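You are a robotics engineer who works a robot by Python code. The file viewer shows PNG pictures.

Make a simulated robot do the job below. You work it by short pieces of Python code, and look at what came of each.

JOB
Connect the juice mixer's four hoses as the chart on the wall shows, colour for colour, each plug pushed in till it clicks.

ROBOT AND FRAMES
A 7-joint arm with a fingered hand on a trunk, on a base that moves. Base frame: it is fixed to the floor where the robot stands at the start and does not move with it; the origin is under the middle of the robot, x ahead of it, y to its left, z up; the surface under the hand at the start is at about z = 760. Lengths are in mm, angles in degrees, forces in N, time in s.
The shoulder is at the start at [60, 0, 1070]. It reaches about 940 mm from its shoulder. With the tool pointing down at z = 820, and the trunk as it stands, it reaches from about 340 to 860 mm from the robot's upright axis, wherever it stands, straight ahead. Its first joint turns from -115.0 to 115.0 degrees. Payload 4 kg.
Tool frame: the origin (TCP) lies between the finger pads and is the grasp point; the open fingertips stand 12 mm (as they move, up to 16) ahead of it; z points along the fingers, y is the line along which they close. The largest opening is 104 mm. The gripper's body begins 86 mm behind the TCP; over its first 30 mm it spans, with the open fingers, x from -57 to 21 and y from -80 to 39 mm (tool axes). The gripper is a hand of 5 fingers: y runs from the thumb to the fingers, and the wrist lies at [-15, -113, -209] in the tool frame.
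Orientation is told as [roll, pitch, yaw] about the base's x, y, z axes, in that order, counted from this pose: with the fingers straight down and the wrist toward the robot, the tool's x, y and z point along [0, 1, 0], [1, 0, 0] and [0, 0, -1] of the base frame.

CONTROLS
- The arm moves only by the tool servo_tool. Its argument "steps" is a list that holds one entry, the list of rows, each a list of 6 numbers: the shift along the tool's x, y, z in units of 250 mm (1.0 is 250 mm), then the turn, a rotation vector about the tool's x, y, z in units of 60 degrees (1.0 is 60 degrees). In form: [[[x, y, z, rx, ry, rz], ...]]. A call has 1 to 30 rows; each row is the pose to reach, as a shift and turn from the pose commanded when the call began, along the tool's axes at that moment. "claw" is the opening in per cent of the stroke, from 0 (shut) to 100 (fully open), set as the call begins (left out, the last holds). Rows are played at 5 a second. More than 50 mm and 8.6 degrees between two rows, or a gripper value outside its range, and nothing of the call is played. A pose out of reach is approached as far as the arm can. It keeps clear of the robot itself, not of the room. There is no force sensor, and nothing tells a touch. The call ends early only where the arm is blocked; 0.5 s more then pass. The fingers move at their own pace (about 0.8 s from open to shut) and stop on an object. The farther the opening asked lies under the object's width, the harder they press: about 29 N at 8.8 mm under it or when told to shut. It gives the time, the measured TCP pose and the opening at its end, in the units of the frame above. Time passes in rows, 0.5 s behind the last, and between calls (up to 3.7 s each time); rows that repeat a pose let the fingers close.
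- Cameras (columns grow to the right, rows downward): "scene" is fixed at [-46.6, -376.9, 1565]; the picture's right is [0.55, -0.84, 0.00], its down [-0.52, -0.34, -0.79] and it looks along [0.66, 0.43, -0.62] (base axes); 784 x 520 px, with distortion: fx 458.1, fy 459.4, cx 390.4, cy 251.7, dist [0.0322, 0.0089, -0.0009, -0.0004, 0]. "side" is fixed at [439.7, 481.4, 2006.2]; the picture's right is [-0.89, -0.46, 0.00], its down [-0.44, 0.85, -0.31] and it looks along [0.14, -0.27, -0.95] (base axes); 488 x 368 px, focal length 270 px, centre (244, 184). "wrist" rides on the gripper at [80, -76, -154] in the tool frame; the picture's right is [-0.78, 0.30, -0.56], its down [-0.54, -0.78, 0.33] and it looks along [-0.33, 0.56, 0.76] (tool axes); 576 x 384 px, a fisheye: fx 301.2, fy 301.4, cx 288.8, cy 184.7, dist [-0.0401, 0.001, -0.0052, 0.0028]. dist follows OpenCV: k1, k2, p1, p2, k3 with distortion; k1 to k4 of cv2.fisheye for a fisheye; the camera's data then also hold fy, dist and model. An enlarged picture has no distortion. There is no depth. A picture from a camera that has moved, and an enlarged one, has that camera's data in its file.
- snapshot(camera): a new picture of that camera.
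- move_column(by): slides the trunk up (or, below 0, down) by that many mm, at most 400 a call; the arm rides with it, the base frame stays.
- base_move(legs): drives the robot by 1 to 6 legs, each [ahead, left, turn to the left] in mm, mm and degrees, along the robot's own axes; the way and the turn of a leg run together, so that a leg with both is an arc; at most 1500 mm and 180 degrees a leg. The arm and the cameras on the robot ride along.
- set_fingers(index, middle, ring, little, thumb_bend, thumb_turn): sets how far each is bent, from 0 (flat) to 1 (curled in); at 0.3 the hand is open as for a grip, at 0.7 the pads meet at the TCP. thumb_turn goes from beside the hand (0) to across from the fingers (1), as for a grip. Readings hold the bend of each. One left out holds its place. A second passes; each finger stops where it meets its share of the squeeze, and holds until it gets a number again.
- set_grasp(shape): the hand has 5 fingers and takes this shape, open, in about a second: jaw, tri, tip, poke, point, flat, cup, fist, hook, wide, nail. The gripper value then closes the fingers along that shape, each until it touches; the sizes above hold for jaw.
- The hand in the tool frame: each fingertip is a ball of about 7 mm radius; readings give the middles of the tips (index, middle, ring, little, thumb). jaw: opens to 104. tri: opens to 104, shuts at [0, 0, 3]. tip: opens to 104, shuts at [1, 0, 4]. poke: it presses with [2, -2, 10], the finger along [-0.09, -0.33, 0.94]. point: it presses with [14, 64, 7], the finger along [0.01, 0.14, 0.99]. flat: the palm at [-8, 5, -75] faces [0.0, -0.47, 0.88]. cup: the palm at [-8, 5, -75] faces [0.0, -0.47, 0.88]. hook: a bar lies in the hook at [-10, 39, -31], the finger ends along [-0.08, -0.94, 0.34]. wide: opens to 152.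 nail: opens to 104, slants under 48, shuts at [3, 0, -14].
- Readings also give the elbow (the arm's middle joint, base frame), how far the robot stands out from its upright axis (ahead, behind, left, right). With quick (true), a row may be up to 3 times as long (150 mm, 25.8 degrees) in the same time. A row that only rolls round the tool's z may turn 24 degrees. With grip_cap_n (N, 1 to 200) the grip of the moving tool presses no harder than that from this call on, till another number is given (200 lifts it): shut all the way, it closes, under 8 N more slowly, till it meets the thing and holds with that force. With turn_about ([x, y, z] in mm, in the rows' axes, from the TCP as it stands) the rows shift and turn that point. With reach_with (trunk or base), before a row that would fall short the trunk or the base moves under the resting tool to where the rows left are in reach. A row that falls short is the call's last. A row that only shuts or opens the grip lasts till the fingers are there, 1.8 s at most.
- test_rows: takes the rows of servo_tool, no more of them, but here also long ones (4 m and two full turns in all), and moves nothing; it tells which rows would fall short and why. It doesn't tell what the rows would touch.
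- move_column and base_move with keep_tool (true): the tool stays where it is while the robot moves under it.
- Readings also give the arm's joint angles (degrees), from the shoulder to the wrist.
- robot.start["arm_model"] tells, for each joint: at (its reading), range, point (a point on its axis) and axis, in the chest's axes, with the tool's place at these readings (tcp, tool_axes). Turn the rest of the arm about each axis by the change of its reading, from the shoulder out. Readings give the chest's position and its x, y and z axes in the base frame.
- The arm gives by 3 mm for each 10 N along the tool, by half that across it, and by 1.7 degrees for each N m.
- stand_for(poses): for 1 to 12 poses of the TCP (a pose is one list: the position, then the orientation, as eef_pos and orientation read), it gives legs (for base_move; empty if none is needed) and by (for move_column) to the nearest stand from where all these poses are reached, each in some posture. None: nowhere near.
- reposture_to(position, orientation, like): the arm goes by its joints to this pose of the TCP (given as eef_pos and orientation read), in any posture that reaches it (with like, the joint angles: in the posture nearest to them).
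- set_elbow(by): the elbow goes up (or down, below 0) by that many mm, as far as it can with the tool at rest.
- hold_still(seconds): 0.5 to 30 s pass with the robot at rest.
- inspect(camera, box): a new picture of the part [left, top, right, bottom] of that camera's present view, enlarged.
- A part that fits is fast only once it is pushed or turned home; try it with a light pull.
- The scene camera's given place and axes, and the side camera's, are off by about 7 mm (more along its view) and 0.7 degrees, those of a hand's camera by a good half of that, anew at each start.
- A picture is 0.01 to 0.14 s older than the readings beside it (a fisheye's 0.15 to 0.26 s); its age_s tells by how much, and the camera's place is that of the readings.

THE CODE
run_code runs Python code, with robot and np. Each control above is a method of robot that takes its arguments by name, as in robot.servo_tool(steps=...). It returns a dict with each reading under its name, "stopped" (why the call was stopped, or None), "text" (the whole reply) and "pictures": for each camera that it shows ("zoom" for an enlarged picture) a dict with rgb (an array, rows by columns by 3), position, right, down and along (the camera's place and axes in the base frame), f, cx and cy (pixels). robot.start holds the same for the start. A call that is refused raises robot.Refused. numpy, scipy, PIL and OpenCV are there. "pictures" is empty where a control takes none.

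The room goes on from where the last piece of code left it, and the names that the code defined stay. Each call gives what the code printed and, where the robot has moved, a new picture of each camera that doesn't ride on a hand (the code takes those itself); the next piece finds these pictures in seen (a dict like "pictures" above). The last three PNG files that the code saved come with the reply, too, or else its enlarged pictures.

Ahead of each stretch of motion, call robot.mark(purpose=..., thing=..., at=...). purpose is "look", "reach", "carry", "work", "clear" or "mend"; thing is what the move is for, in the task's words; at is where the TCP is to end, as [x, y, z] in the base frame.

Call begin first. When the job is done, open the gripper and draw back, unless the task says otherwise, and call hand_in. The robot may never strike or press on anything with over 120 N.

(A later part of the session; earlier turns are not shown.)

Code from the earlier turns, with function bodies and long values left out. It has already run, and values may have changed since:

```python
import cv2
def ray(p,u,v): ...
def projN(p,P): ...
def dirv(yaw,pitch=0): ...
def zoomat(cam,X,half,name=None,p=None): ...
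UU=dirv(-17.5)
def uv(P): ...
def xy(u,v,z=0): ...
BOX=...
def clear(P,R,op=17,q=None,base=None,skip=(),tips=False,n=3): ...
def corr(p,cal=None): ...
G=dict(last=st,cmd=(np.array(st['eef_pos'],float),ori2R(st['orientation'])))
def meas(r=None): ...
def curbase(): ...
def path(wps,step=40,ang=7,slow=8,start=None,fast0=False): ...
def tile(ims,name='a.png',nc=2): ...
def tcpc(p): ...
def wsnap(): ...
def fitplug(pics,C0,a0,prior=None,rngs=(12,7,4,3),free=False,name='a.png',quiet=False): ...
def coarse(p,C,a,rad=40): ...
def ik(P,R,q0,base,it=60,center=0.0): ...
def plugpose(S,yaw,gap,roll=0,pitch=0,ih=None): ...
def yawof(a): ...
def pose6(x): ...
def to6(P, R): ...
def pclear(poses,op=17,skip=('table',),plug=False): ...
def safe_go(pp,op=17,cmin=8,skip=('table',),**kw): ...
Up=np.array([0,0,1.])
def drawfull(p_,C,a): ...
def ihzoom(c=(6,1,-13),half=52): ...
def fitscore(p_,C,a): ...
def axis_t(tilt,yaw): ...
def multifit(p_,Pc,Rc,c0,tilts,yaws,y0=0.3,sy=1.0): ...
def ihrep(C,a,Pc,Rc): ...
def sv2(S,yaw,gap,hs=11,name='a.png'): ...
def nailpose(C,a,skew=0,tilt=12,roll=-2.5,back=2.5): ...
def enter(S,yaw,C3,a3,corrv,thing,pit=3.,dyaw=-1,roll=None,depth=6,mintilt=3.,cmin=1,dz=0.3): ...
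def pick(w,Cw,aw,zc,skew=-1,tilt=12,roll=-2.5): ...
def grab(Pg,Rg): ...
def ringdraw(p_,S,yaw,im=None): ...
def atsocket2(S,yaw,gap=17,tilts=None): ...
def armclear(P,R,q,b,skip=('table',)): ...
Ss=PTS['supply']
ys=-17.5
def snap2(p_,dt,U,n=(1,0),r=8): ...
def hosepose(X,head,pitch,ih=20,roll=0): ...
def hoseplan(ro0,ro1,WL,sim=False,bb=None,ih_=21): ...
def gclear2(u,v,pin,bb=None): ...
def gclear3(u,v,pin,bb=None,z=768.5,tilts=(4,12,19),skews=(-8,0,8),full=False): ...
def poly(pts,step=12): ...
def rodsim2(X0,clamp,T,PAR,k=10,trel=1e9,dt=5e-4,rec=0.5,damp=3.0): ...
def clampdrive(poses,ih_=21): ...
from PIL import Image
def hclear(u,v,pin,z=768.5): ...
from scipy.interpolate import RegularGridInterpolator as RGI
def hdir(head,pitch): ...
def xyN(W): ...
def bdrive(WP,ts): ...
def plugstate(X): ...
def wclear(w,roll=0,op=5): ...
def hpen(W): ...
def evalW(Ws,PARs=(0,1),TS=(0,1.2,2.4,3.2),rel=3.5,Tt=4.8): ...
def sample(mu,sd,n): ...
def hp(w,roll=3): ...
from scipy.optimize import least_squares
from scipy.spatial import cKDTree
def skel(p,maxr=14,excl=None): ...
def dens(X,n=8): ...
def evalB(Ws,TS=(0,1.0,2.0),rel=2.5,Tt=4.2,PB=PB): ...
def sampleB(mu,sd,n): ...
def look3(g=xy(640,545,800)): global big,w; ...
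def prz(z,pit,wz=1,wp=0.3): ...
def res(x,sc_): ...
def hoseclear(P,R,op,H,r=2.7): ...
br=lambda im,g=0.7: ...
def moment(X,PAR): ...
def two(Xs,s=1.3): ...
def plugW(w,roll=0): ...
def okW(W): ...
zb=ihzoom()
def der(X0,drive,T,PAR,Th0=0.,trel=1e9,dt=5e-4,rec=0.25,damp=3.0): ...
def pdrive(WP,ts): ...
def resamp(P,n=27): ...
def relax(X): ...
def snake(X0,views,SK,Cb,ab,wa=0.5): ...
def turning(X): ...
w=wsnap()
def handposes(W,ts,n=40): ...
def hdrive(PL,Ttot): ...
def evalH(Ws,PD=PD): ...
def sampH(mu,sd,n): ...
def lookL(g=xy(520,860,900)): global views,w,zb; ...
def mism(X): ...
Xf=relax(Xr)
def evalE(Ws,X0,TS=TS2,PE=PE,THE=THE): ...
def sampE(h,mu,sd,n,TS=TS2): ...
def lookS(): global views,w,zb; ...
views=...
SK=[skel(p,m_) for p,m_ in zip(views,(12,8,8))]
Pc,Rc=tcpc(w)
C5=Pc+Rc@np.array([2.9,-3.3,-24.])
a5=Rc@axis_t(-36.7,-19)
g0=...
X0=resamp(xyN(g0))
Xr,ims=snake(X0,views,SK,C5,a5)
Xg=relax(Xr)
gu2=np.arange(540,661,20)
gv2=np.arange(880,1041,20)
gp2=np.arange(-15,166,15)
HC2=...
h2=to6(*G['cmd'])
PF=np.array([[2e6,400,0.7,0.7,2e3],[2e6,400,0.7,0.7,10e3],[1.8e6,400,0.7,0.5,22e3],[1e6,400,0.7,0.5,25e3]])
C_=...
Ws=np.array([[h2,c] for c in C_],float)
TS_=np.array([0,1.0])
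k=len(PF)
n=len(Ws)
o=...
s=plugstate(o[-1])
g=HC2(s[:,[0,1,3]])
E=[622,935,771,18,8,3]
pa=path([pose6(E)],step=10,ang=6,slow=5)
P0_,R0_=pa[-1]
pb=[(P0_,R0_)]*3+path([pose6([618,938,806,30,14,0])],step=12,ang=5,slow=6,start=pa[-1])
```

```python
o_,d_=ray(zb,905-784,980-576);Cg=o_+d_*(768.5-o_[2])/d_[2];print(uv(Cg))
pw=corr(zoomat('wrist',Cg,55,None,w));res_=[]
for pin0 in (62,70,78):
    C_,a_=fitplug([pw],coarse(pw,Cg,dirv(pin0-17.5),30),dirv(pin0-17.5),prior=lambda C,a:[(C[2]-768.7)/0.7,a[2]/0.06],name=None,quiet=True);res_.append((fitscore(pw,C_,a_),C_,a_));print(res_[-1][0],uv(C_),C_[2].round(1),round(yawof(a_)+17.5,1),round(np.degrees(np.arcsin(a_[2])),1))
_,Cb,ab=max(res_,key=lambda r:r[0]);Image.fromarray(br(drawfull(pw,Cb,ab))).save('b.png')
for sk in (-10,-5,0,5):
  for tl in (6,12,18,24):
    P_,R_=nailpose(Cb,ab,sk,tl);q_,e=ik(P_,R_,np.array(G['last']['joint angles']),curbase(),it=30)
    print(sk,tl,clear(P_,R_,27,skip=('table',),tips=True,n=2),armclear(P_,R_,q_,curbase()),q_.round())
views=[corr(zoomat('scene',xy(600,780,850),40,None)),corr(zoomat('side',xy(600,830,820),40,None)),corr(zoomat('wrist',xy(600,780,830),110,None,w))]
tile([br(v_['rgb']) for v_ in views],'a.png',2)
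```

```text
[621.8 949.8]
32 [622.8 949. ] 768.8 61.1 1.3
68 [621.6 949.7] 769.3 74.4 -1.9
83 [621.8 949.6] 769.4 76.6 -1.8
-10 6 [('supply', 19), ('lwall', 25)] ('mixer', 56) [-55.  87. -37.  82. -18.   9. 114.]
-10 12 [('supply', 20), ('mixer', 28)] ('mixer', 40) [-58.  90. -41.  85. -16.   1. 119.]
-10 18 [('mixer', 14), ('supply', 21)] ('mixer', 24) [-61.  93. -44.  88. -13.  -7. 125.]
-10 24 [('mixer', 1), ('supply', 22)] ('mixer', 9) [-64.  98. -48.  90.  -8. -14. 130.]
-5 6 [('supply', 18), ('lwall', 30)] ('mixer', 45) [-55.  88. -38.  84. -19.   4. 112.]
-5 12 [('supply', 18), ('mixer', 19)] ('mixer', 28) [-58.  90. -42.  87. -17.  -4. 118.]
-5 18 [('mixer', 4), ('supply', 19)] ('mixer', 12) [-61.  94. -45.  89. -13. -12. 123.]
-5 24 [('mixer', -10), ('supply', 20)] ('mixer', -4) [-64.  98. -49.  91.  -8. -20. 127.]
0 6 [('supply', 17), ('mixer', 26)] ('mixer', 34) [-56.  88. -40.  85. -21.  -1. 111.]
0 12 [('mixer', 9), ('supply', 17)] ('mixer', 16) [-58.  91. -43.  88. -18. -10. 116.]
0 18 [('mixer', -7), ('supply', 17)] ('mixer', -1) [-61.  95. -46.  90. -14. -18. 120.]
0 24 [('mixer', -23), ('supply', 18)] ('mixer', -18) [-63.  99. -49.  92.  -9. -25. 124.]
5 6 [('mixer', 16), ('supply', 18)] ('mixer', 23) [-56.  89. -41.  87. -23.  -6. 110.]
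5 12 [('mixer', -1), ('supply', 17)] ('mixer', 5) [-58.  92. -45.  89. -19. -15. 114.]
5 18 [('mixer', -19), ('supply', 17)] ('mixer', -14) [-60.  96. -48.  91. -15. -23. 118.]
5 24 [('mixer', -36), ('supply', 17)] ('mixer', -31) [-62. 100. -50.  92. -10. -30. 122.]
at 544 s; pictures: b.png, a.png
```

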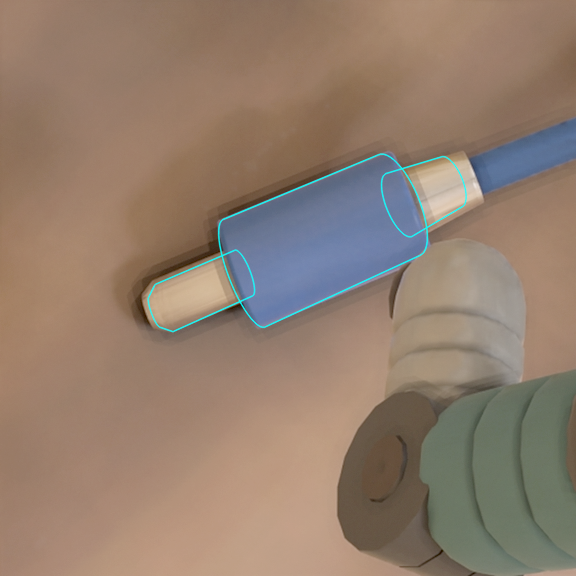

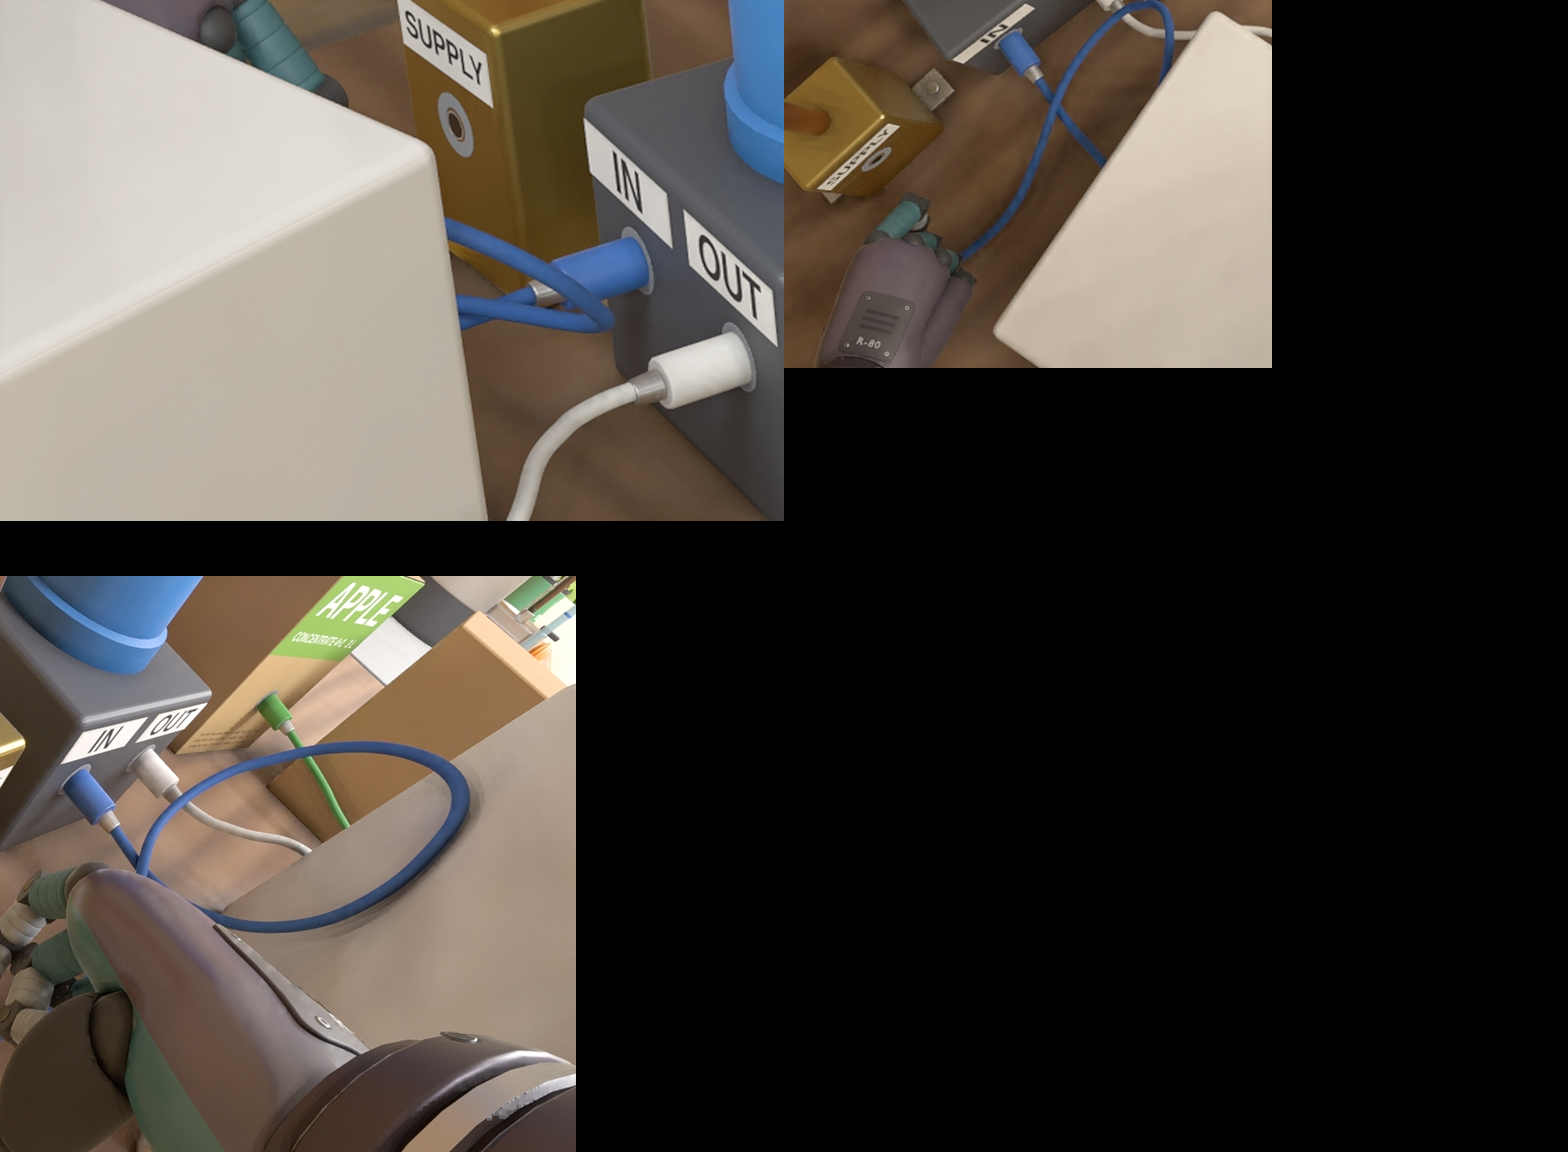

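```python
RS=[corr(zoomat('wrist',Ss,22,None,w)),corr(zoomat('scene',Ss,7,None)),corr(zoomat('side',Ss,6,None)),corr(zoomat('wrist',Ss,70,None,w))]
ims=[ringdraw(p,Ss,ys,np.ascontiguousarray(br(p['rgb']))) for p in RS]
c,R,h=BOX['supply'];print(uv(c),h,yawof(R[:,0])+17.5)
Q=[c+R@(h*[i,j,k]) for i in (-1,1) for j in (-1,1) for k in (-1,1)]
for a_ in range(8):
    for b_ in range(a_):
        if bin(a_^b_).count('1')==1:cv2.line(ims[3],tuple(projN(RS[3],Q[a_]).astype(int)),tuple(projN(RS[3],Q[b_]).astype(int)),(255,0,0),1)
tile(ims,'a.png',2)
```

```text
[720.  893.5] [31.  33.5 85. ] -3.552713678800501e-15
at 544 s; pictures: a.png
```

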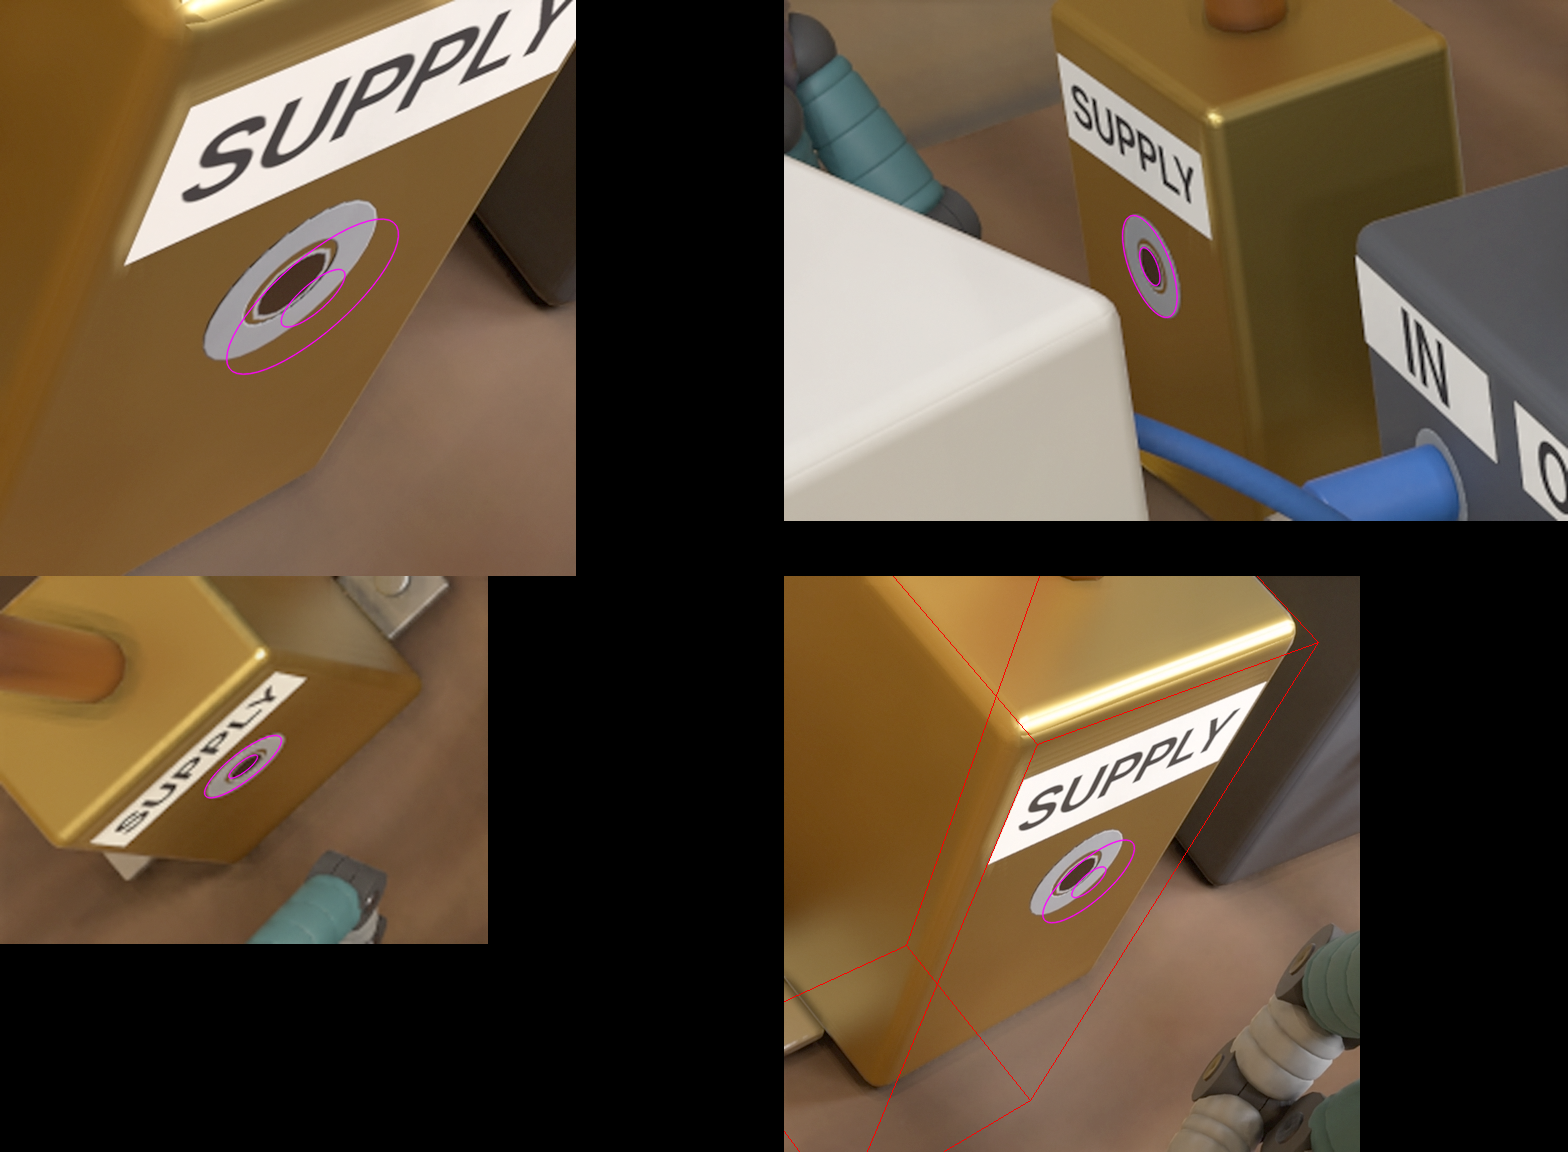

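```python
def ringedge(p):
    hsv=cv2.cvtColor(np.asarray(p['rgb']),cv2.COLOR_RGB2HSV);m=((hsv[...,1]<70)&(hsv[...,2]>70)).astype(np.uint8)
    cs,_=cv2.findContours(m,cv2.RETR_EXTERNAL,cv2.CHAIN_APPROX_NONE);c0=projN(p,Ss+UU*2)
    cs=[c for c in cs if len(c)>40];c=min(cs,key=lambda c:np.linalg.norm(c[:,0].mean(0)-c0));c=cv2.convexHull(c,returnPoints=True)[:,0].astype(float)
    return c+0.5*(c-c.mean(0))/np.linalg.norm(c-c.mean(0),axis=1,keepdims=True)
def ringfit(ps,S0=None,r=11.3,yaw=ys,freeyaw=False,freer=False):
    E=[ringedge(p) for p in ps];S0=Ss+UU*2 if S0 is None else S0;th=np.linspace(0,2*np.pi,1500)
    def f(x):
        Y=S0+x[:3]+(r+x[4])*(np.outer(np.cos(th),dirv(yaw+x[3]+90))+np.outer(np.sin(th),[0,0,1]))
        return np.concatenate([cKDTree(projN(p,Y)).query(e)[0] for p,e in zip(ps,E)]+[[x[3]*(0.01 if freeyaw else 30),x[4]*(0.01 if freer else 100)]])
    s=least_squares(f,np.zeros(5),diff_step=None,x_scale=1,loss='soft_l1',jac='3-point');S=S0+s.x[:3]
    print('ring',uv(S),round(S[2],1),'dyaw %.1f r %.2f res %.2f'%(s.x[3],r+s.x[4],np.median(abs(s.fun))));return S
ringfit(RS[1:3],S0=Ss,freer=True);ringfit(RS[1:3],S0=Ss,freer=True,freeyaw=True)
S1w=ringfit(RS[:1]);ringfit(RS[:1],freeyaw=True);RW=[RS[0]];print('cam-meas',tcpc(w)[0]-meas()[0])
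Pg,Rg=nailpose(Cb,ab,-3,8)
pp=path([(Pg+[0,0,31],Rg)],step=20,ang=7.5,slow=6)
print(pclear(pp,op=27).round())
robot.mark(purpose='reach',thing='blue hose plug',at=[float(x) for x in Pg])
safe_go(pp,op=27,cmin=12,claw=27)
w=wsnap();pw=corr(zoomat('wrist',Cb,55,None,w));res_=[]
for pin0 in (73,77,80):
    C_,a_=fitplug([pw],coarse(pw,Cb,dirv(pin0-17.5),30),dirv(pin0-17.5),prior=lambda C,a:[(C[2]-769)/0.7,a[2]/0.05],name=None,rngs=(8,5,3),quiet=True);res_.append((fitscore(pw,C_,a_),C_,a_));print(res_[-1][0],uv(C_),C_[2].round(1),round(yawof(a_)+17.5,1),round(np.degrees(np.arcsin(a_[2])),1))
_,Cw,aw=max(res_,key=lambda r:r[0]);Pc,Rc=tcpc(w);print('tool',Rc.T@(Cw-Pc),'meas-cmd',meas()[0]-G['cmd'][0],'cam-meas',Pc-meas()[0])
rw=corr(zoomat('wrist',Ss,22,None,w))
tile([br(drawfull(pw,Cw,aw)),ringdraw(rw,S1w,ys,np.ascontiguousarray(br(rw['rgb']))),br(w['rgb'])],'a.png',2)
```

```text
ring [689.  892.2] 821.1 dyaw 0.0 r 11.47 res 0.82
ring [689.  892.1] 821.2 dyaw 1.0 r 11.42 res 0.73
ring [690.7 896.3] 823.3 dyaw 0.0 r 11.30 res 0.59
ring [690.3 897. ] 824.1 dyaw 0.9 r 11.30 res 0.21
cam-meas [1.1 1.2 1. ]
[36. 34. 32. 27. 23. 20. 18. 17.]
 8 rows; end q [-56.  84. -40.  89. -19.  -0. 110.] err 0 margin 44 jump 6 ('supply', 17, 7)
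t 546.6 pos [878.0, 718.5, 786.2] ori [7.9, -2.4, -34.2] w 28.5 q [-56.3, 83.5, -39.4, 89.0, -19.3, 0.1, 110.4] base [291.9, 554.3, 0.0] 1214.8 stopped None
32 [622.1 949.8] 769.0 74.5 -2.0
66 [623.3 949.9] 769.5 80.9 -2.7
62 [623.4 950. ] 769.7 82.6 -2.5
tool [ 0.2  2.1 15.7] meas-cmd [ 1.5  1.5 -0.6] cam-meas [-1.5 -0.4 -1.2]
at 547 s; pictures: scene, side, a.png
```

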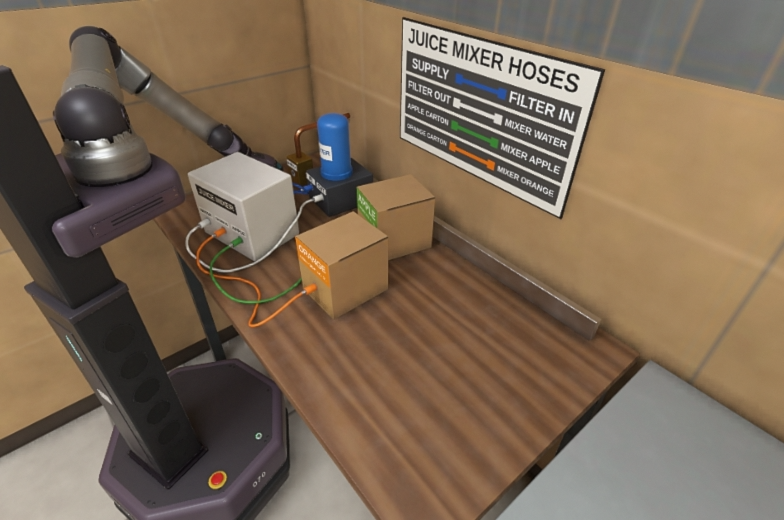

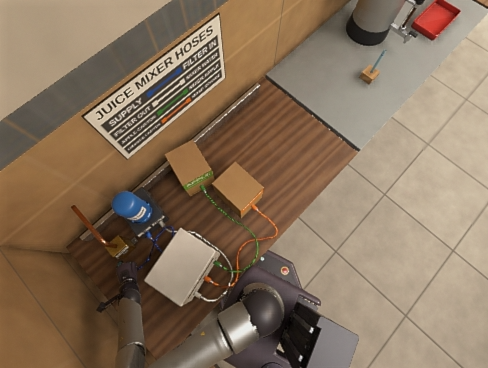

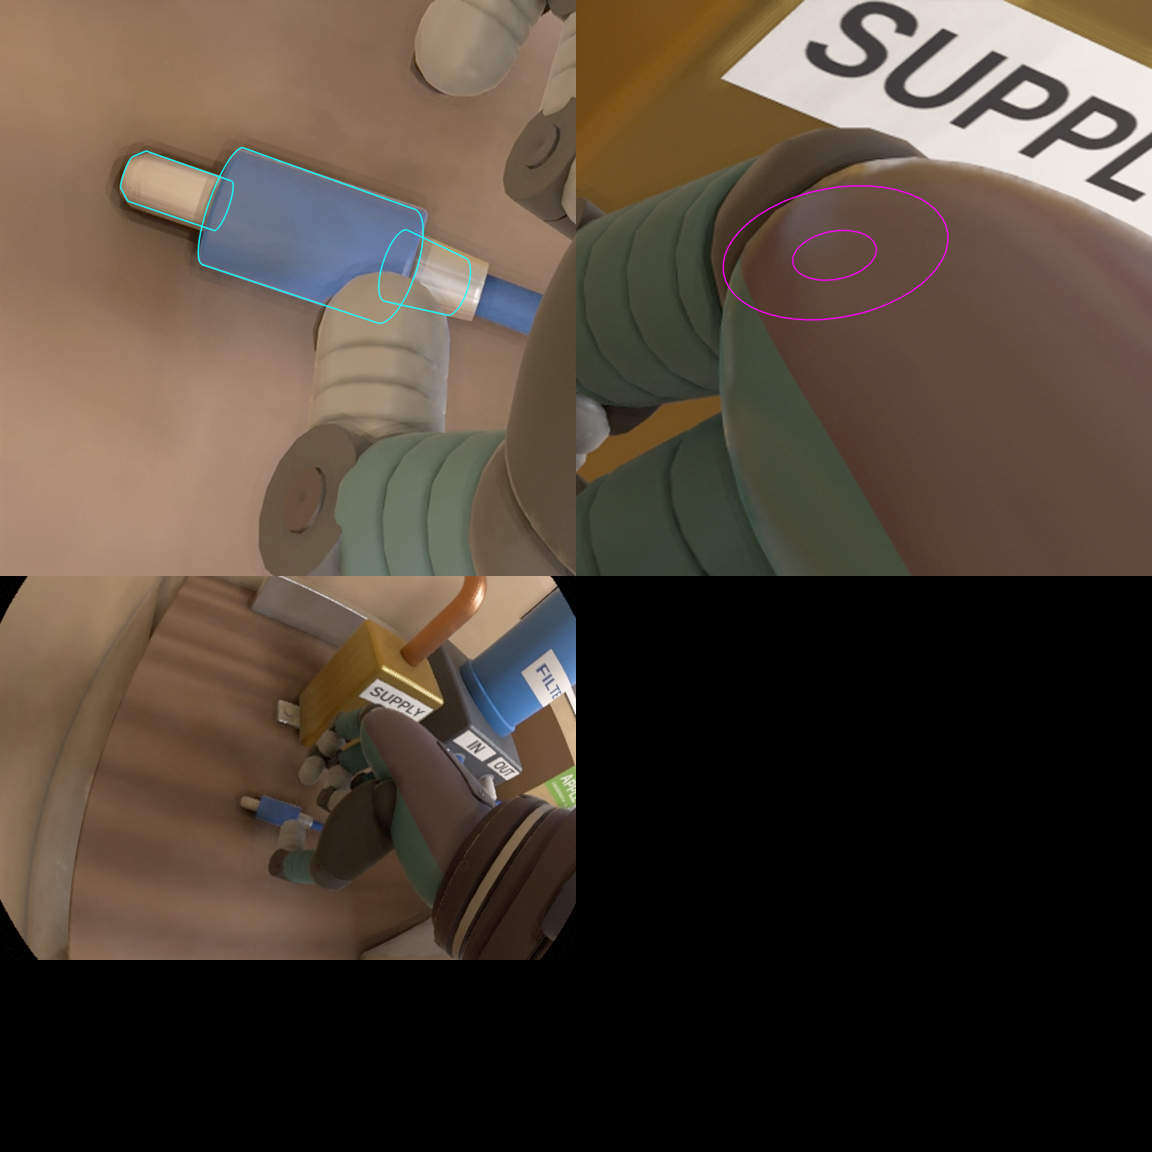

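```python
aw=dirv(79.5-17.5);Cw=Cw-aw*0.2
Pg,Rg=pick(w,Cw,aw,756.6,skew=-2,tilt=7.5);print(to6(Pg,Rg),clear(Pg,Rg,27,skip=('table',),tips=True,n=2))
ok=grab(Pg,Rg);print(ok,G['last']['gripper_width'])
w=wsnap();Pc,Rc=tcpc(w)
C3,a3=multifit(G['za'],Pc,Rc,(5,1,-13),(4,8,13),(-6,0,6));ihrep(C3,a3,Pc,Rc)
tile([br(drawfull(G['za'],C3,a3)),br(G['za']['rgb'])],'a.png',2)
```

```text
[622.1 946.2 756.6  77.5   7.5  -2.5] [('supply', 15), ('mixer', 19)]
t 547.8 pos [879.8, 716.7, 756.6] ori [7.6, -2.3, -30.2] w 28.5 q [-56.1, 88.6, -40.4, 86.5, -18.6, -4.2, 109.7] base [291.9, 554.3, 0.0] 1214.8 stopped None
down [623.6 948.1 756.6  77.3   7.6  -2.3]
t 549.7 pos [879.8, 716.8, 756.2] ori [7.6, -2.3, -30.2] w 9.3 q [-56.1, 88.7, -40.4, 86.5, -18.5, -4.1, 109.7] base [291.9, 554.3, 0.0] 1214.8 stopped None
shut [623.5 948.2 756.2  77.3   7.6  -2.3] [[3.8, 10.5, -12.2], [2.1, -14.8, -15.1]]
True 9.3
scores [np.int64(84), np.int64(84), np.int64(82), np.int64(80), np.int64(80), np.int64(44), np.int64(36), np.int64(35), np.int64(30)]
tool c [  7.9  -0.  -15.8] tilt 17.8 yaw -0.0 tip [34.3 -0.  -7.3]
at 550 s; pictures: scene, side, a.png
```

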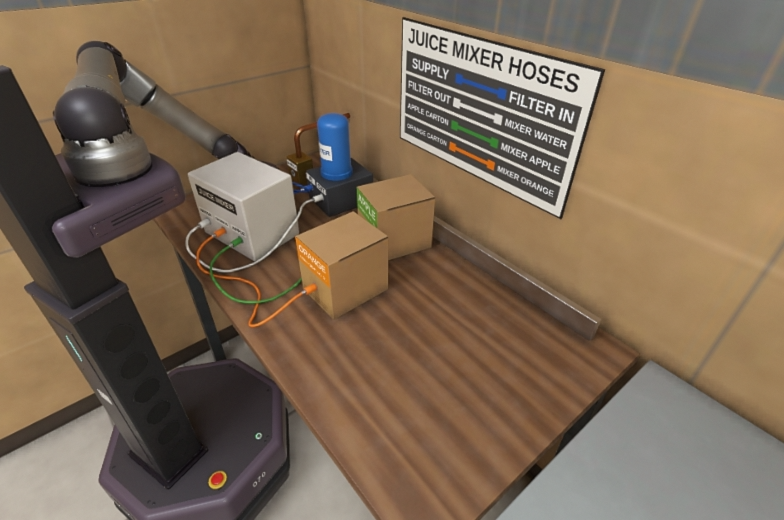

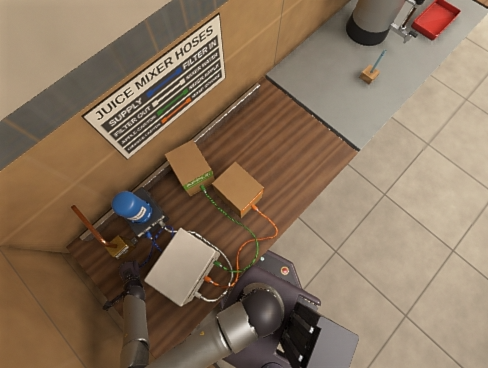

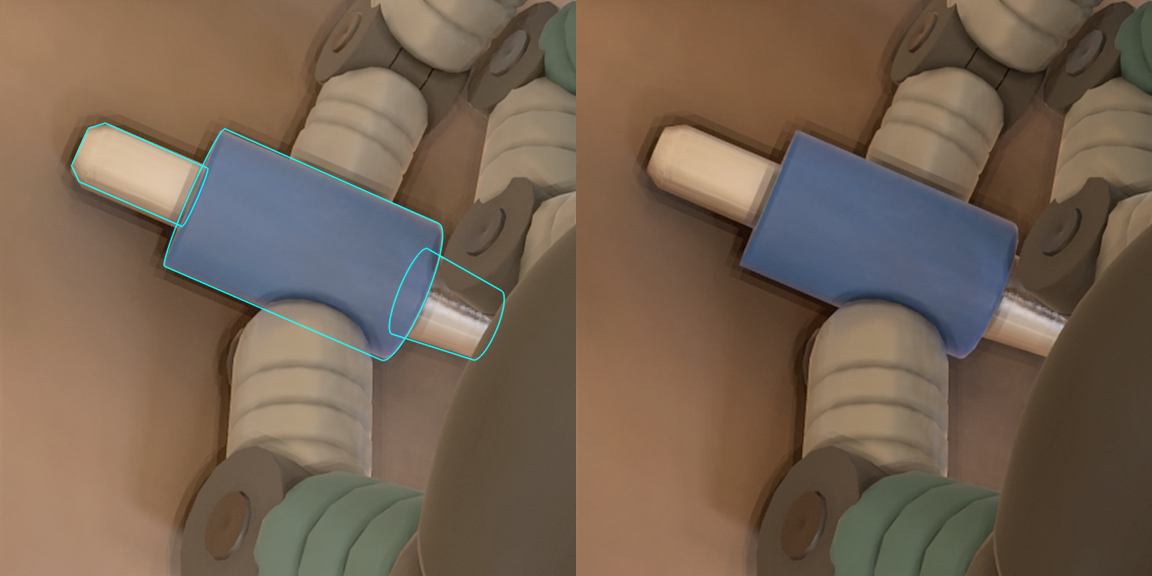

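```python
G['ih']=(np.array([7.0,0.7,-14.8]),axis_t(16,0))
Sw_=xy(690.3,893.8,821.0);A=dirv(ys);Lf=dirv(ys+90)
Pe,Re=plugpose(Sw_-A*13,ys+11,0,3,1.5);print(to6(Pe,Re))
pp=path([pose6([623,943,778,73,8,-2]),pose6([630,917,800,44,12,0]),(Pe,Re)],step=18,ang=7.5,slow=5)
print(pclear(pp,op=12,plug=True).round())
robot.mark(purpose='carry',thing='blue hose plug to SUPPLY',at=[float(x) for x in Pe])
safe_go(pp,op=12,cmin=12)
print(G['last']['fingertips'][0],G['last']['fingertips'][4])
C3,a3=atsocket2(Sw_,ys,13)
```

```text
[647.6 889.6 804.1  11.   17.5   3. ]
[21. 21. 22. 23. 25. 27. 29. 24. 19. 14. 11.  9.]
 12 rows; end q [-49.  83. -39.  75.   6.  40. 135.] err 0 margin 37 jump 5 ('mixer', 21, 0)
t 552.6 pos [885.3, 653.7, 802.9] ori [17.2, 3.0, -96.6] w 7.8 q [-47.6, 82.4, -36.8, 75.2, 2.5, 39.6, 137.7] base [291.9, 554.3, 0.0] 1216.5 stopped None
[2.9, 10.9, -12.9] [2.6, -13.8, -14.7]
scores [np.int64(81), np.int64(81), np.int64(80), np.int64(80), np.int64(65), np.int64(65)]
tool c [  7.4   0.3 -15.5] tilt 20.2 yaw -0.3 tip [33.5  0.1 -5.9]
tip off (along,left,up) [-11.7, 2.2, -2.8] yaw err 11.2 pitch -2.9
cam-meas [ 1.5  1.2 -0.3] meas-cmd [ 0.2 -0.  -1.2]
at 554 s; pictures: scene, side, a.png
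```

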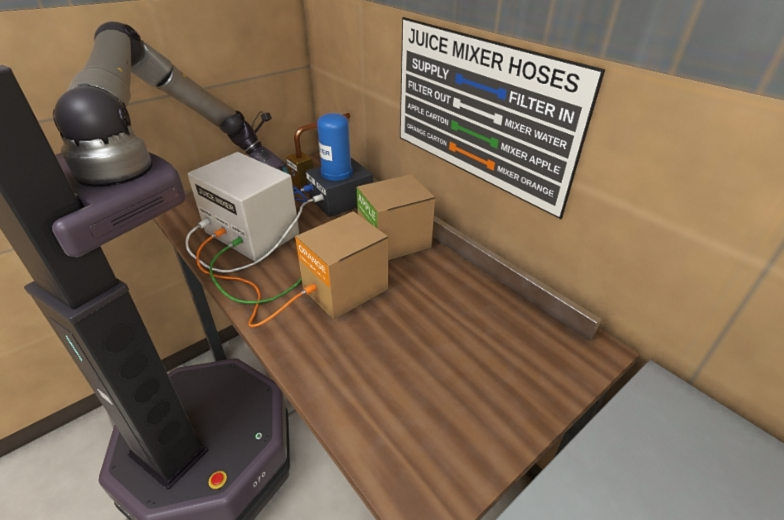

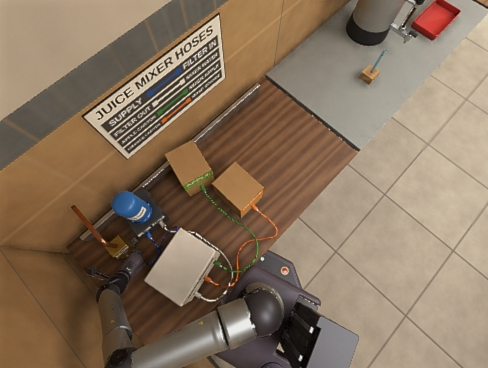

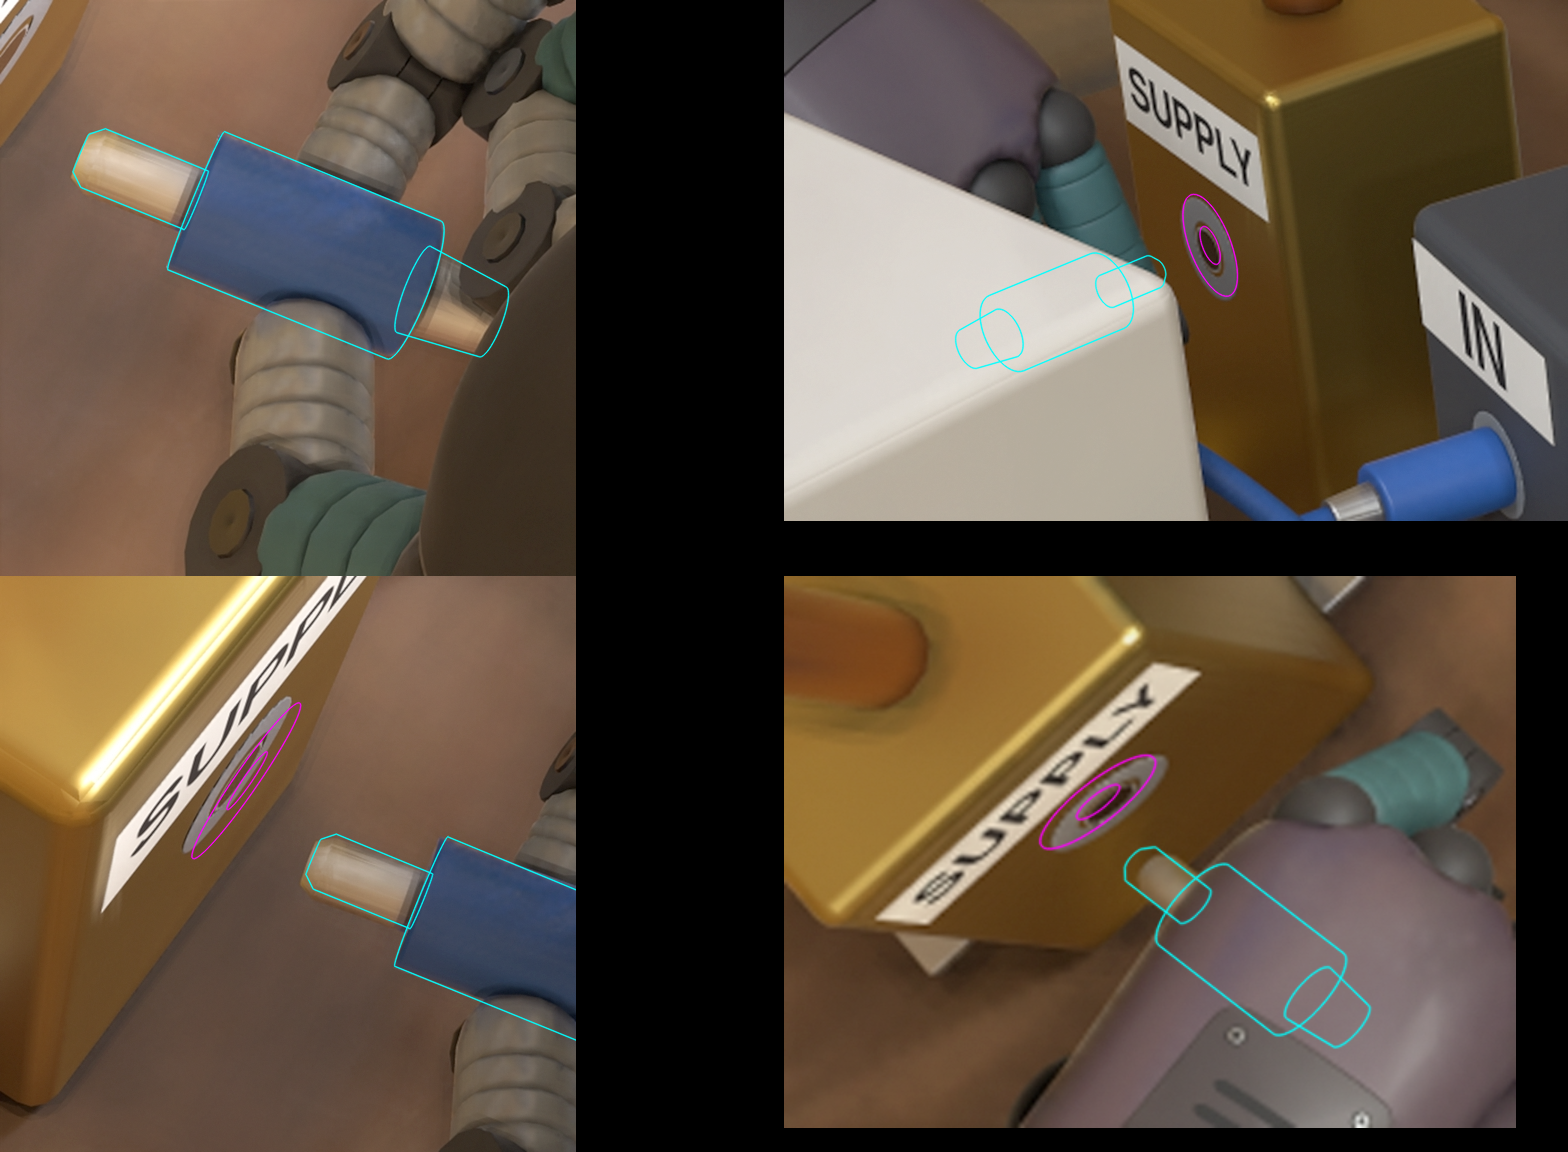

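```python
w=wsnap();rw=corr(zoomat('wrist',Ss-A*4,30,None,w));rs=corr(zoomat('side',Ss-A*8,5,None))
# ring in the hand camera: shift along and sideways only, at the known height
def ringat(p,pts):
    th=np.linspace(0,2*np.pi,2000)
    def f(x):
        Y=Sw_+A*x[0]+Lf*x[1]+11.45*(np.outer(np.cos(th),Lf)+np.outer(np.sin(th),Up));return cKDTree(projN(p,Y)).query(pts)[0]
    s=least_squares(f,[0.5,0.],loss='soft_l1',jac='3-point');print(s.x,np.median(s.fun));return Sw_+A*s.x[0]+Lf*s.x[1]
Ss2=ringat(rs,ringedge(rs))
Sw2=Sw_+A*1.5
ims=[]
for p,S_,sh in ((rw,Sw2,0),(rs,Ss2,Ss2-Sw2)):
    im=br(p['rgb'],0.6);im=cv2.resize(im,None,fx=1,fy=1);p2=dict(p);p2['rgb']=np.ascontiguousarray(im)
    im2=ringdraw(p2,S_,ys,drawfull(p2,C3+sh,a3));k=880/im2.shape[1];ims+= [cv2.resize(im2,None,fx=k,fy=k,interpolation=cv2.INTER_CUBIC)]
ims.append(cv2.resize(br(rs['rgb'],0.6),None,fx=880/488,fy=880/488,interpolation=cv2.INTER_CUBIC))
tile([ims[1],ims[2],ims[0]],'a.png',2)
for p in (rw,rs):print([ (projN(p,Ss+d_)-projN(p,Ss)).round(2) for d_ in (A,Lf,Up)])
```

```text
[-1.4 -1.5] 0.9652807776946677
[array([-9.8, -6.6]), array([-6.6,  8.6]), array([ 1.8, -4.9])]
[array([-2.3, -2.7]), array([-3. ,  2.8]), array([-1.6, -0.2])]
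at 554 s; pictures: a.png
```

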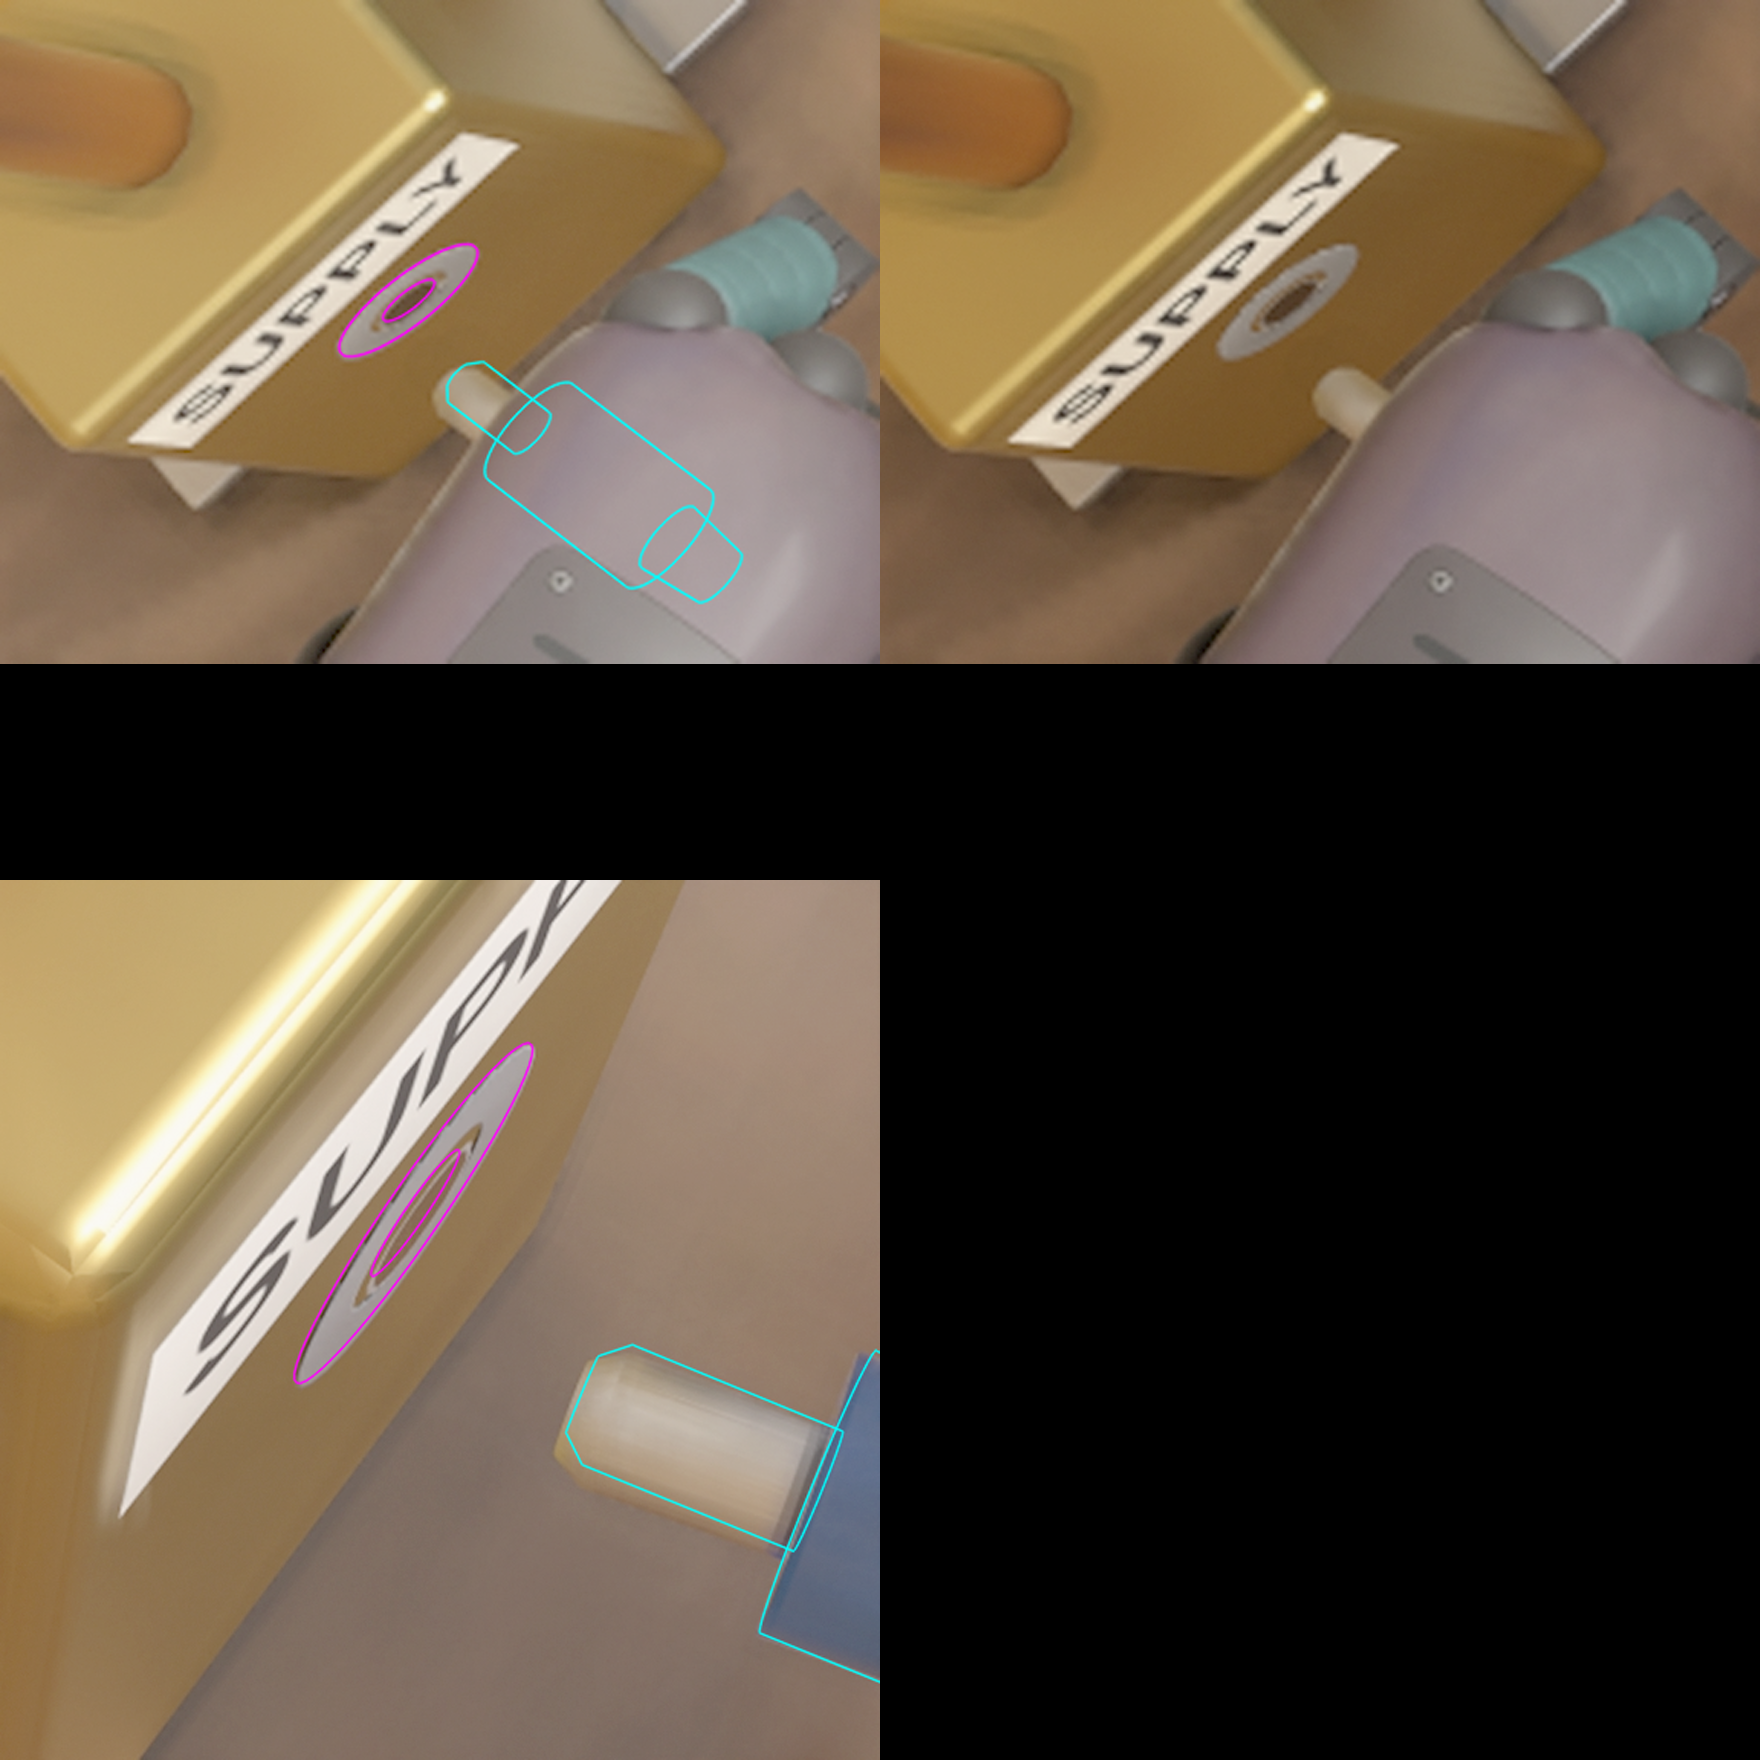

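```python
ok=enter(Sw2,ys,C3,a3,Lf*0.45+Up*0.9,'blue hose plug into SUPPLY',pit=2.5,dyaw=1.5,roll=3)
ps_=sv2(Sw2,ys,8.2)
zb=ihzoom();w=wsnap();Pc,Rc=tcpc(w)
tile([br(zb['rgb']),br(ps_[2]['rgb']),br(corr(zoomat('side',Ss-A*8,5,None))['rgb']),br(corr(zoomat('scene',Ss-A*8,6,None))['rgb'])],'b.png',2)
```

```text
tool c [  7.2   1.  -15.1] tilt 19.4 yaw -3.3 tip [33.3 -0.6 -6. ]
tip off (along,left,up) [-13.4, 3.5, -1.8] yaw err 14.2 pitch -1.9
score 86 drift [0.1 0.9 0.1] [661.3 893.1 803.8  -1.5  21.9   3.3] pitch 2.5 [('supply', 16)]
t 556.4 pos [902.7, 653.4, 802.2] ori [21.8, 3.3, -109.1] w 7.5 q [-46.0, 86.6, -39.3, 65.9, 6.6, 49.7, 147.8] base [291.8, 554.3, 0.0] 1216.5 stopped None
cmd [667.3 893.1 803.8  -1.5  21.9   3.3] meas [664.4 894.6 802.2  -1.6  21.8   3.3] cam [666.5 894.4 800.8  -1.6  21.7   3.3]
defl along,left,up [-2.8  1.5 -1.6] [[3.1, 10.8, -13.0], [2.6, -13.8, -14.7]]
at 556 s; pictures: scene, side, a.png, b.png
```

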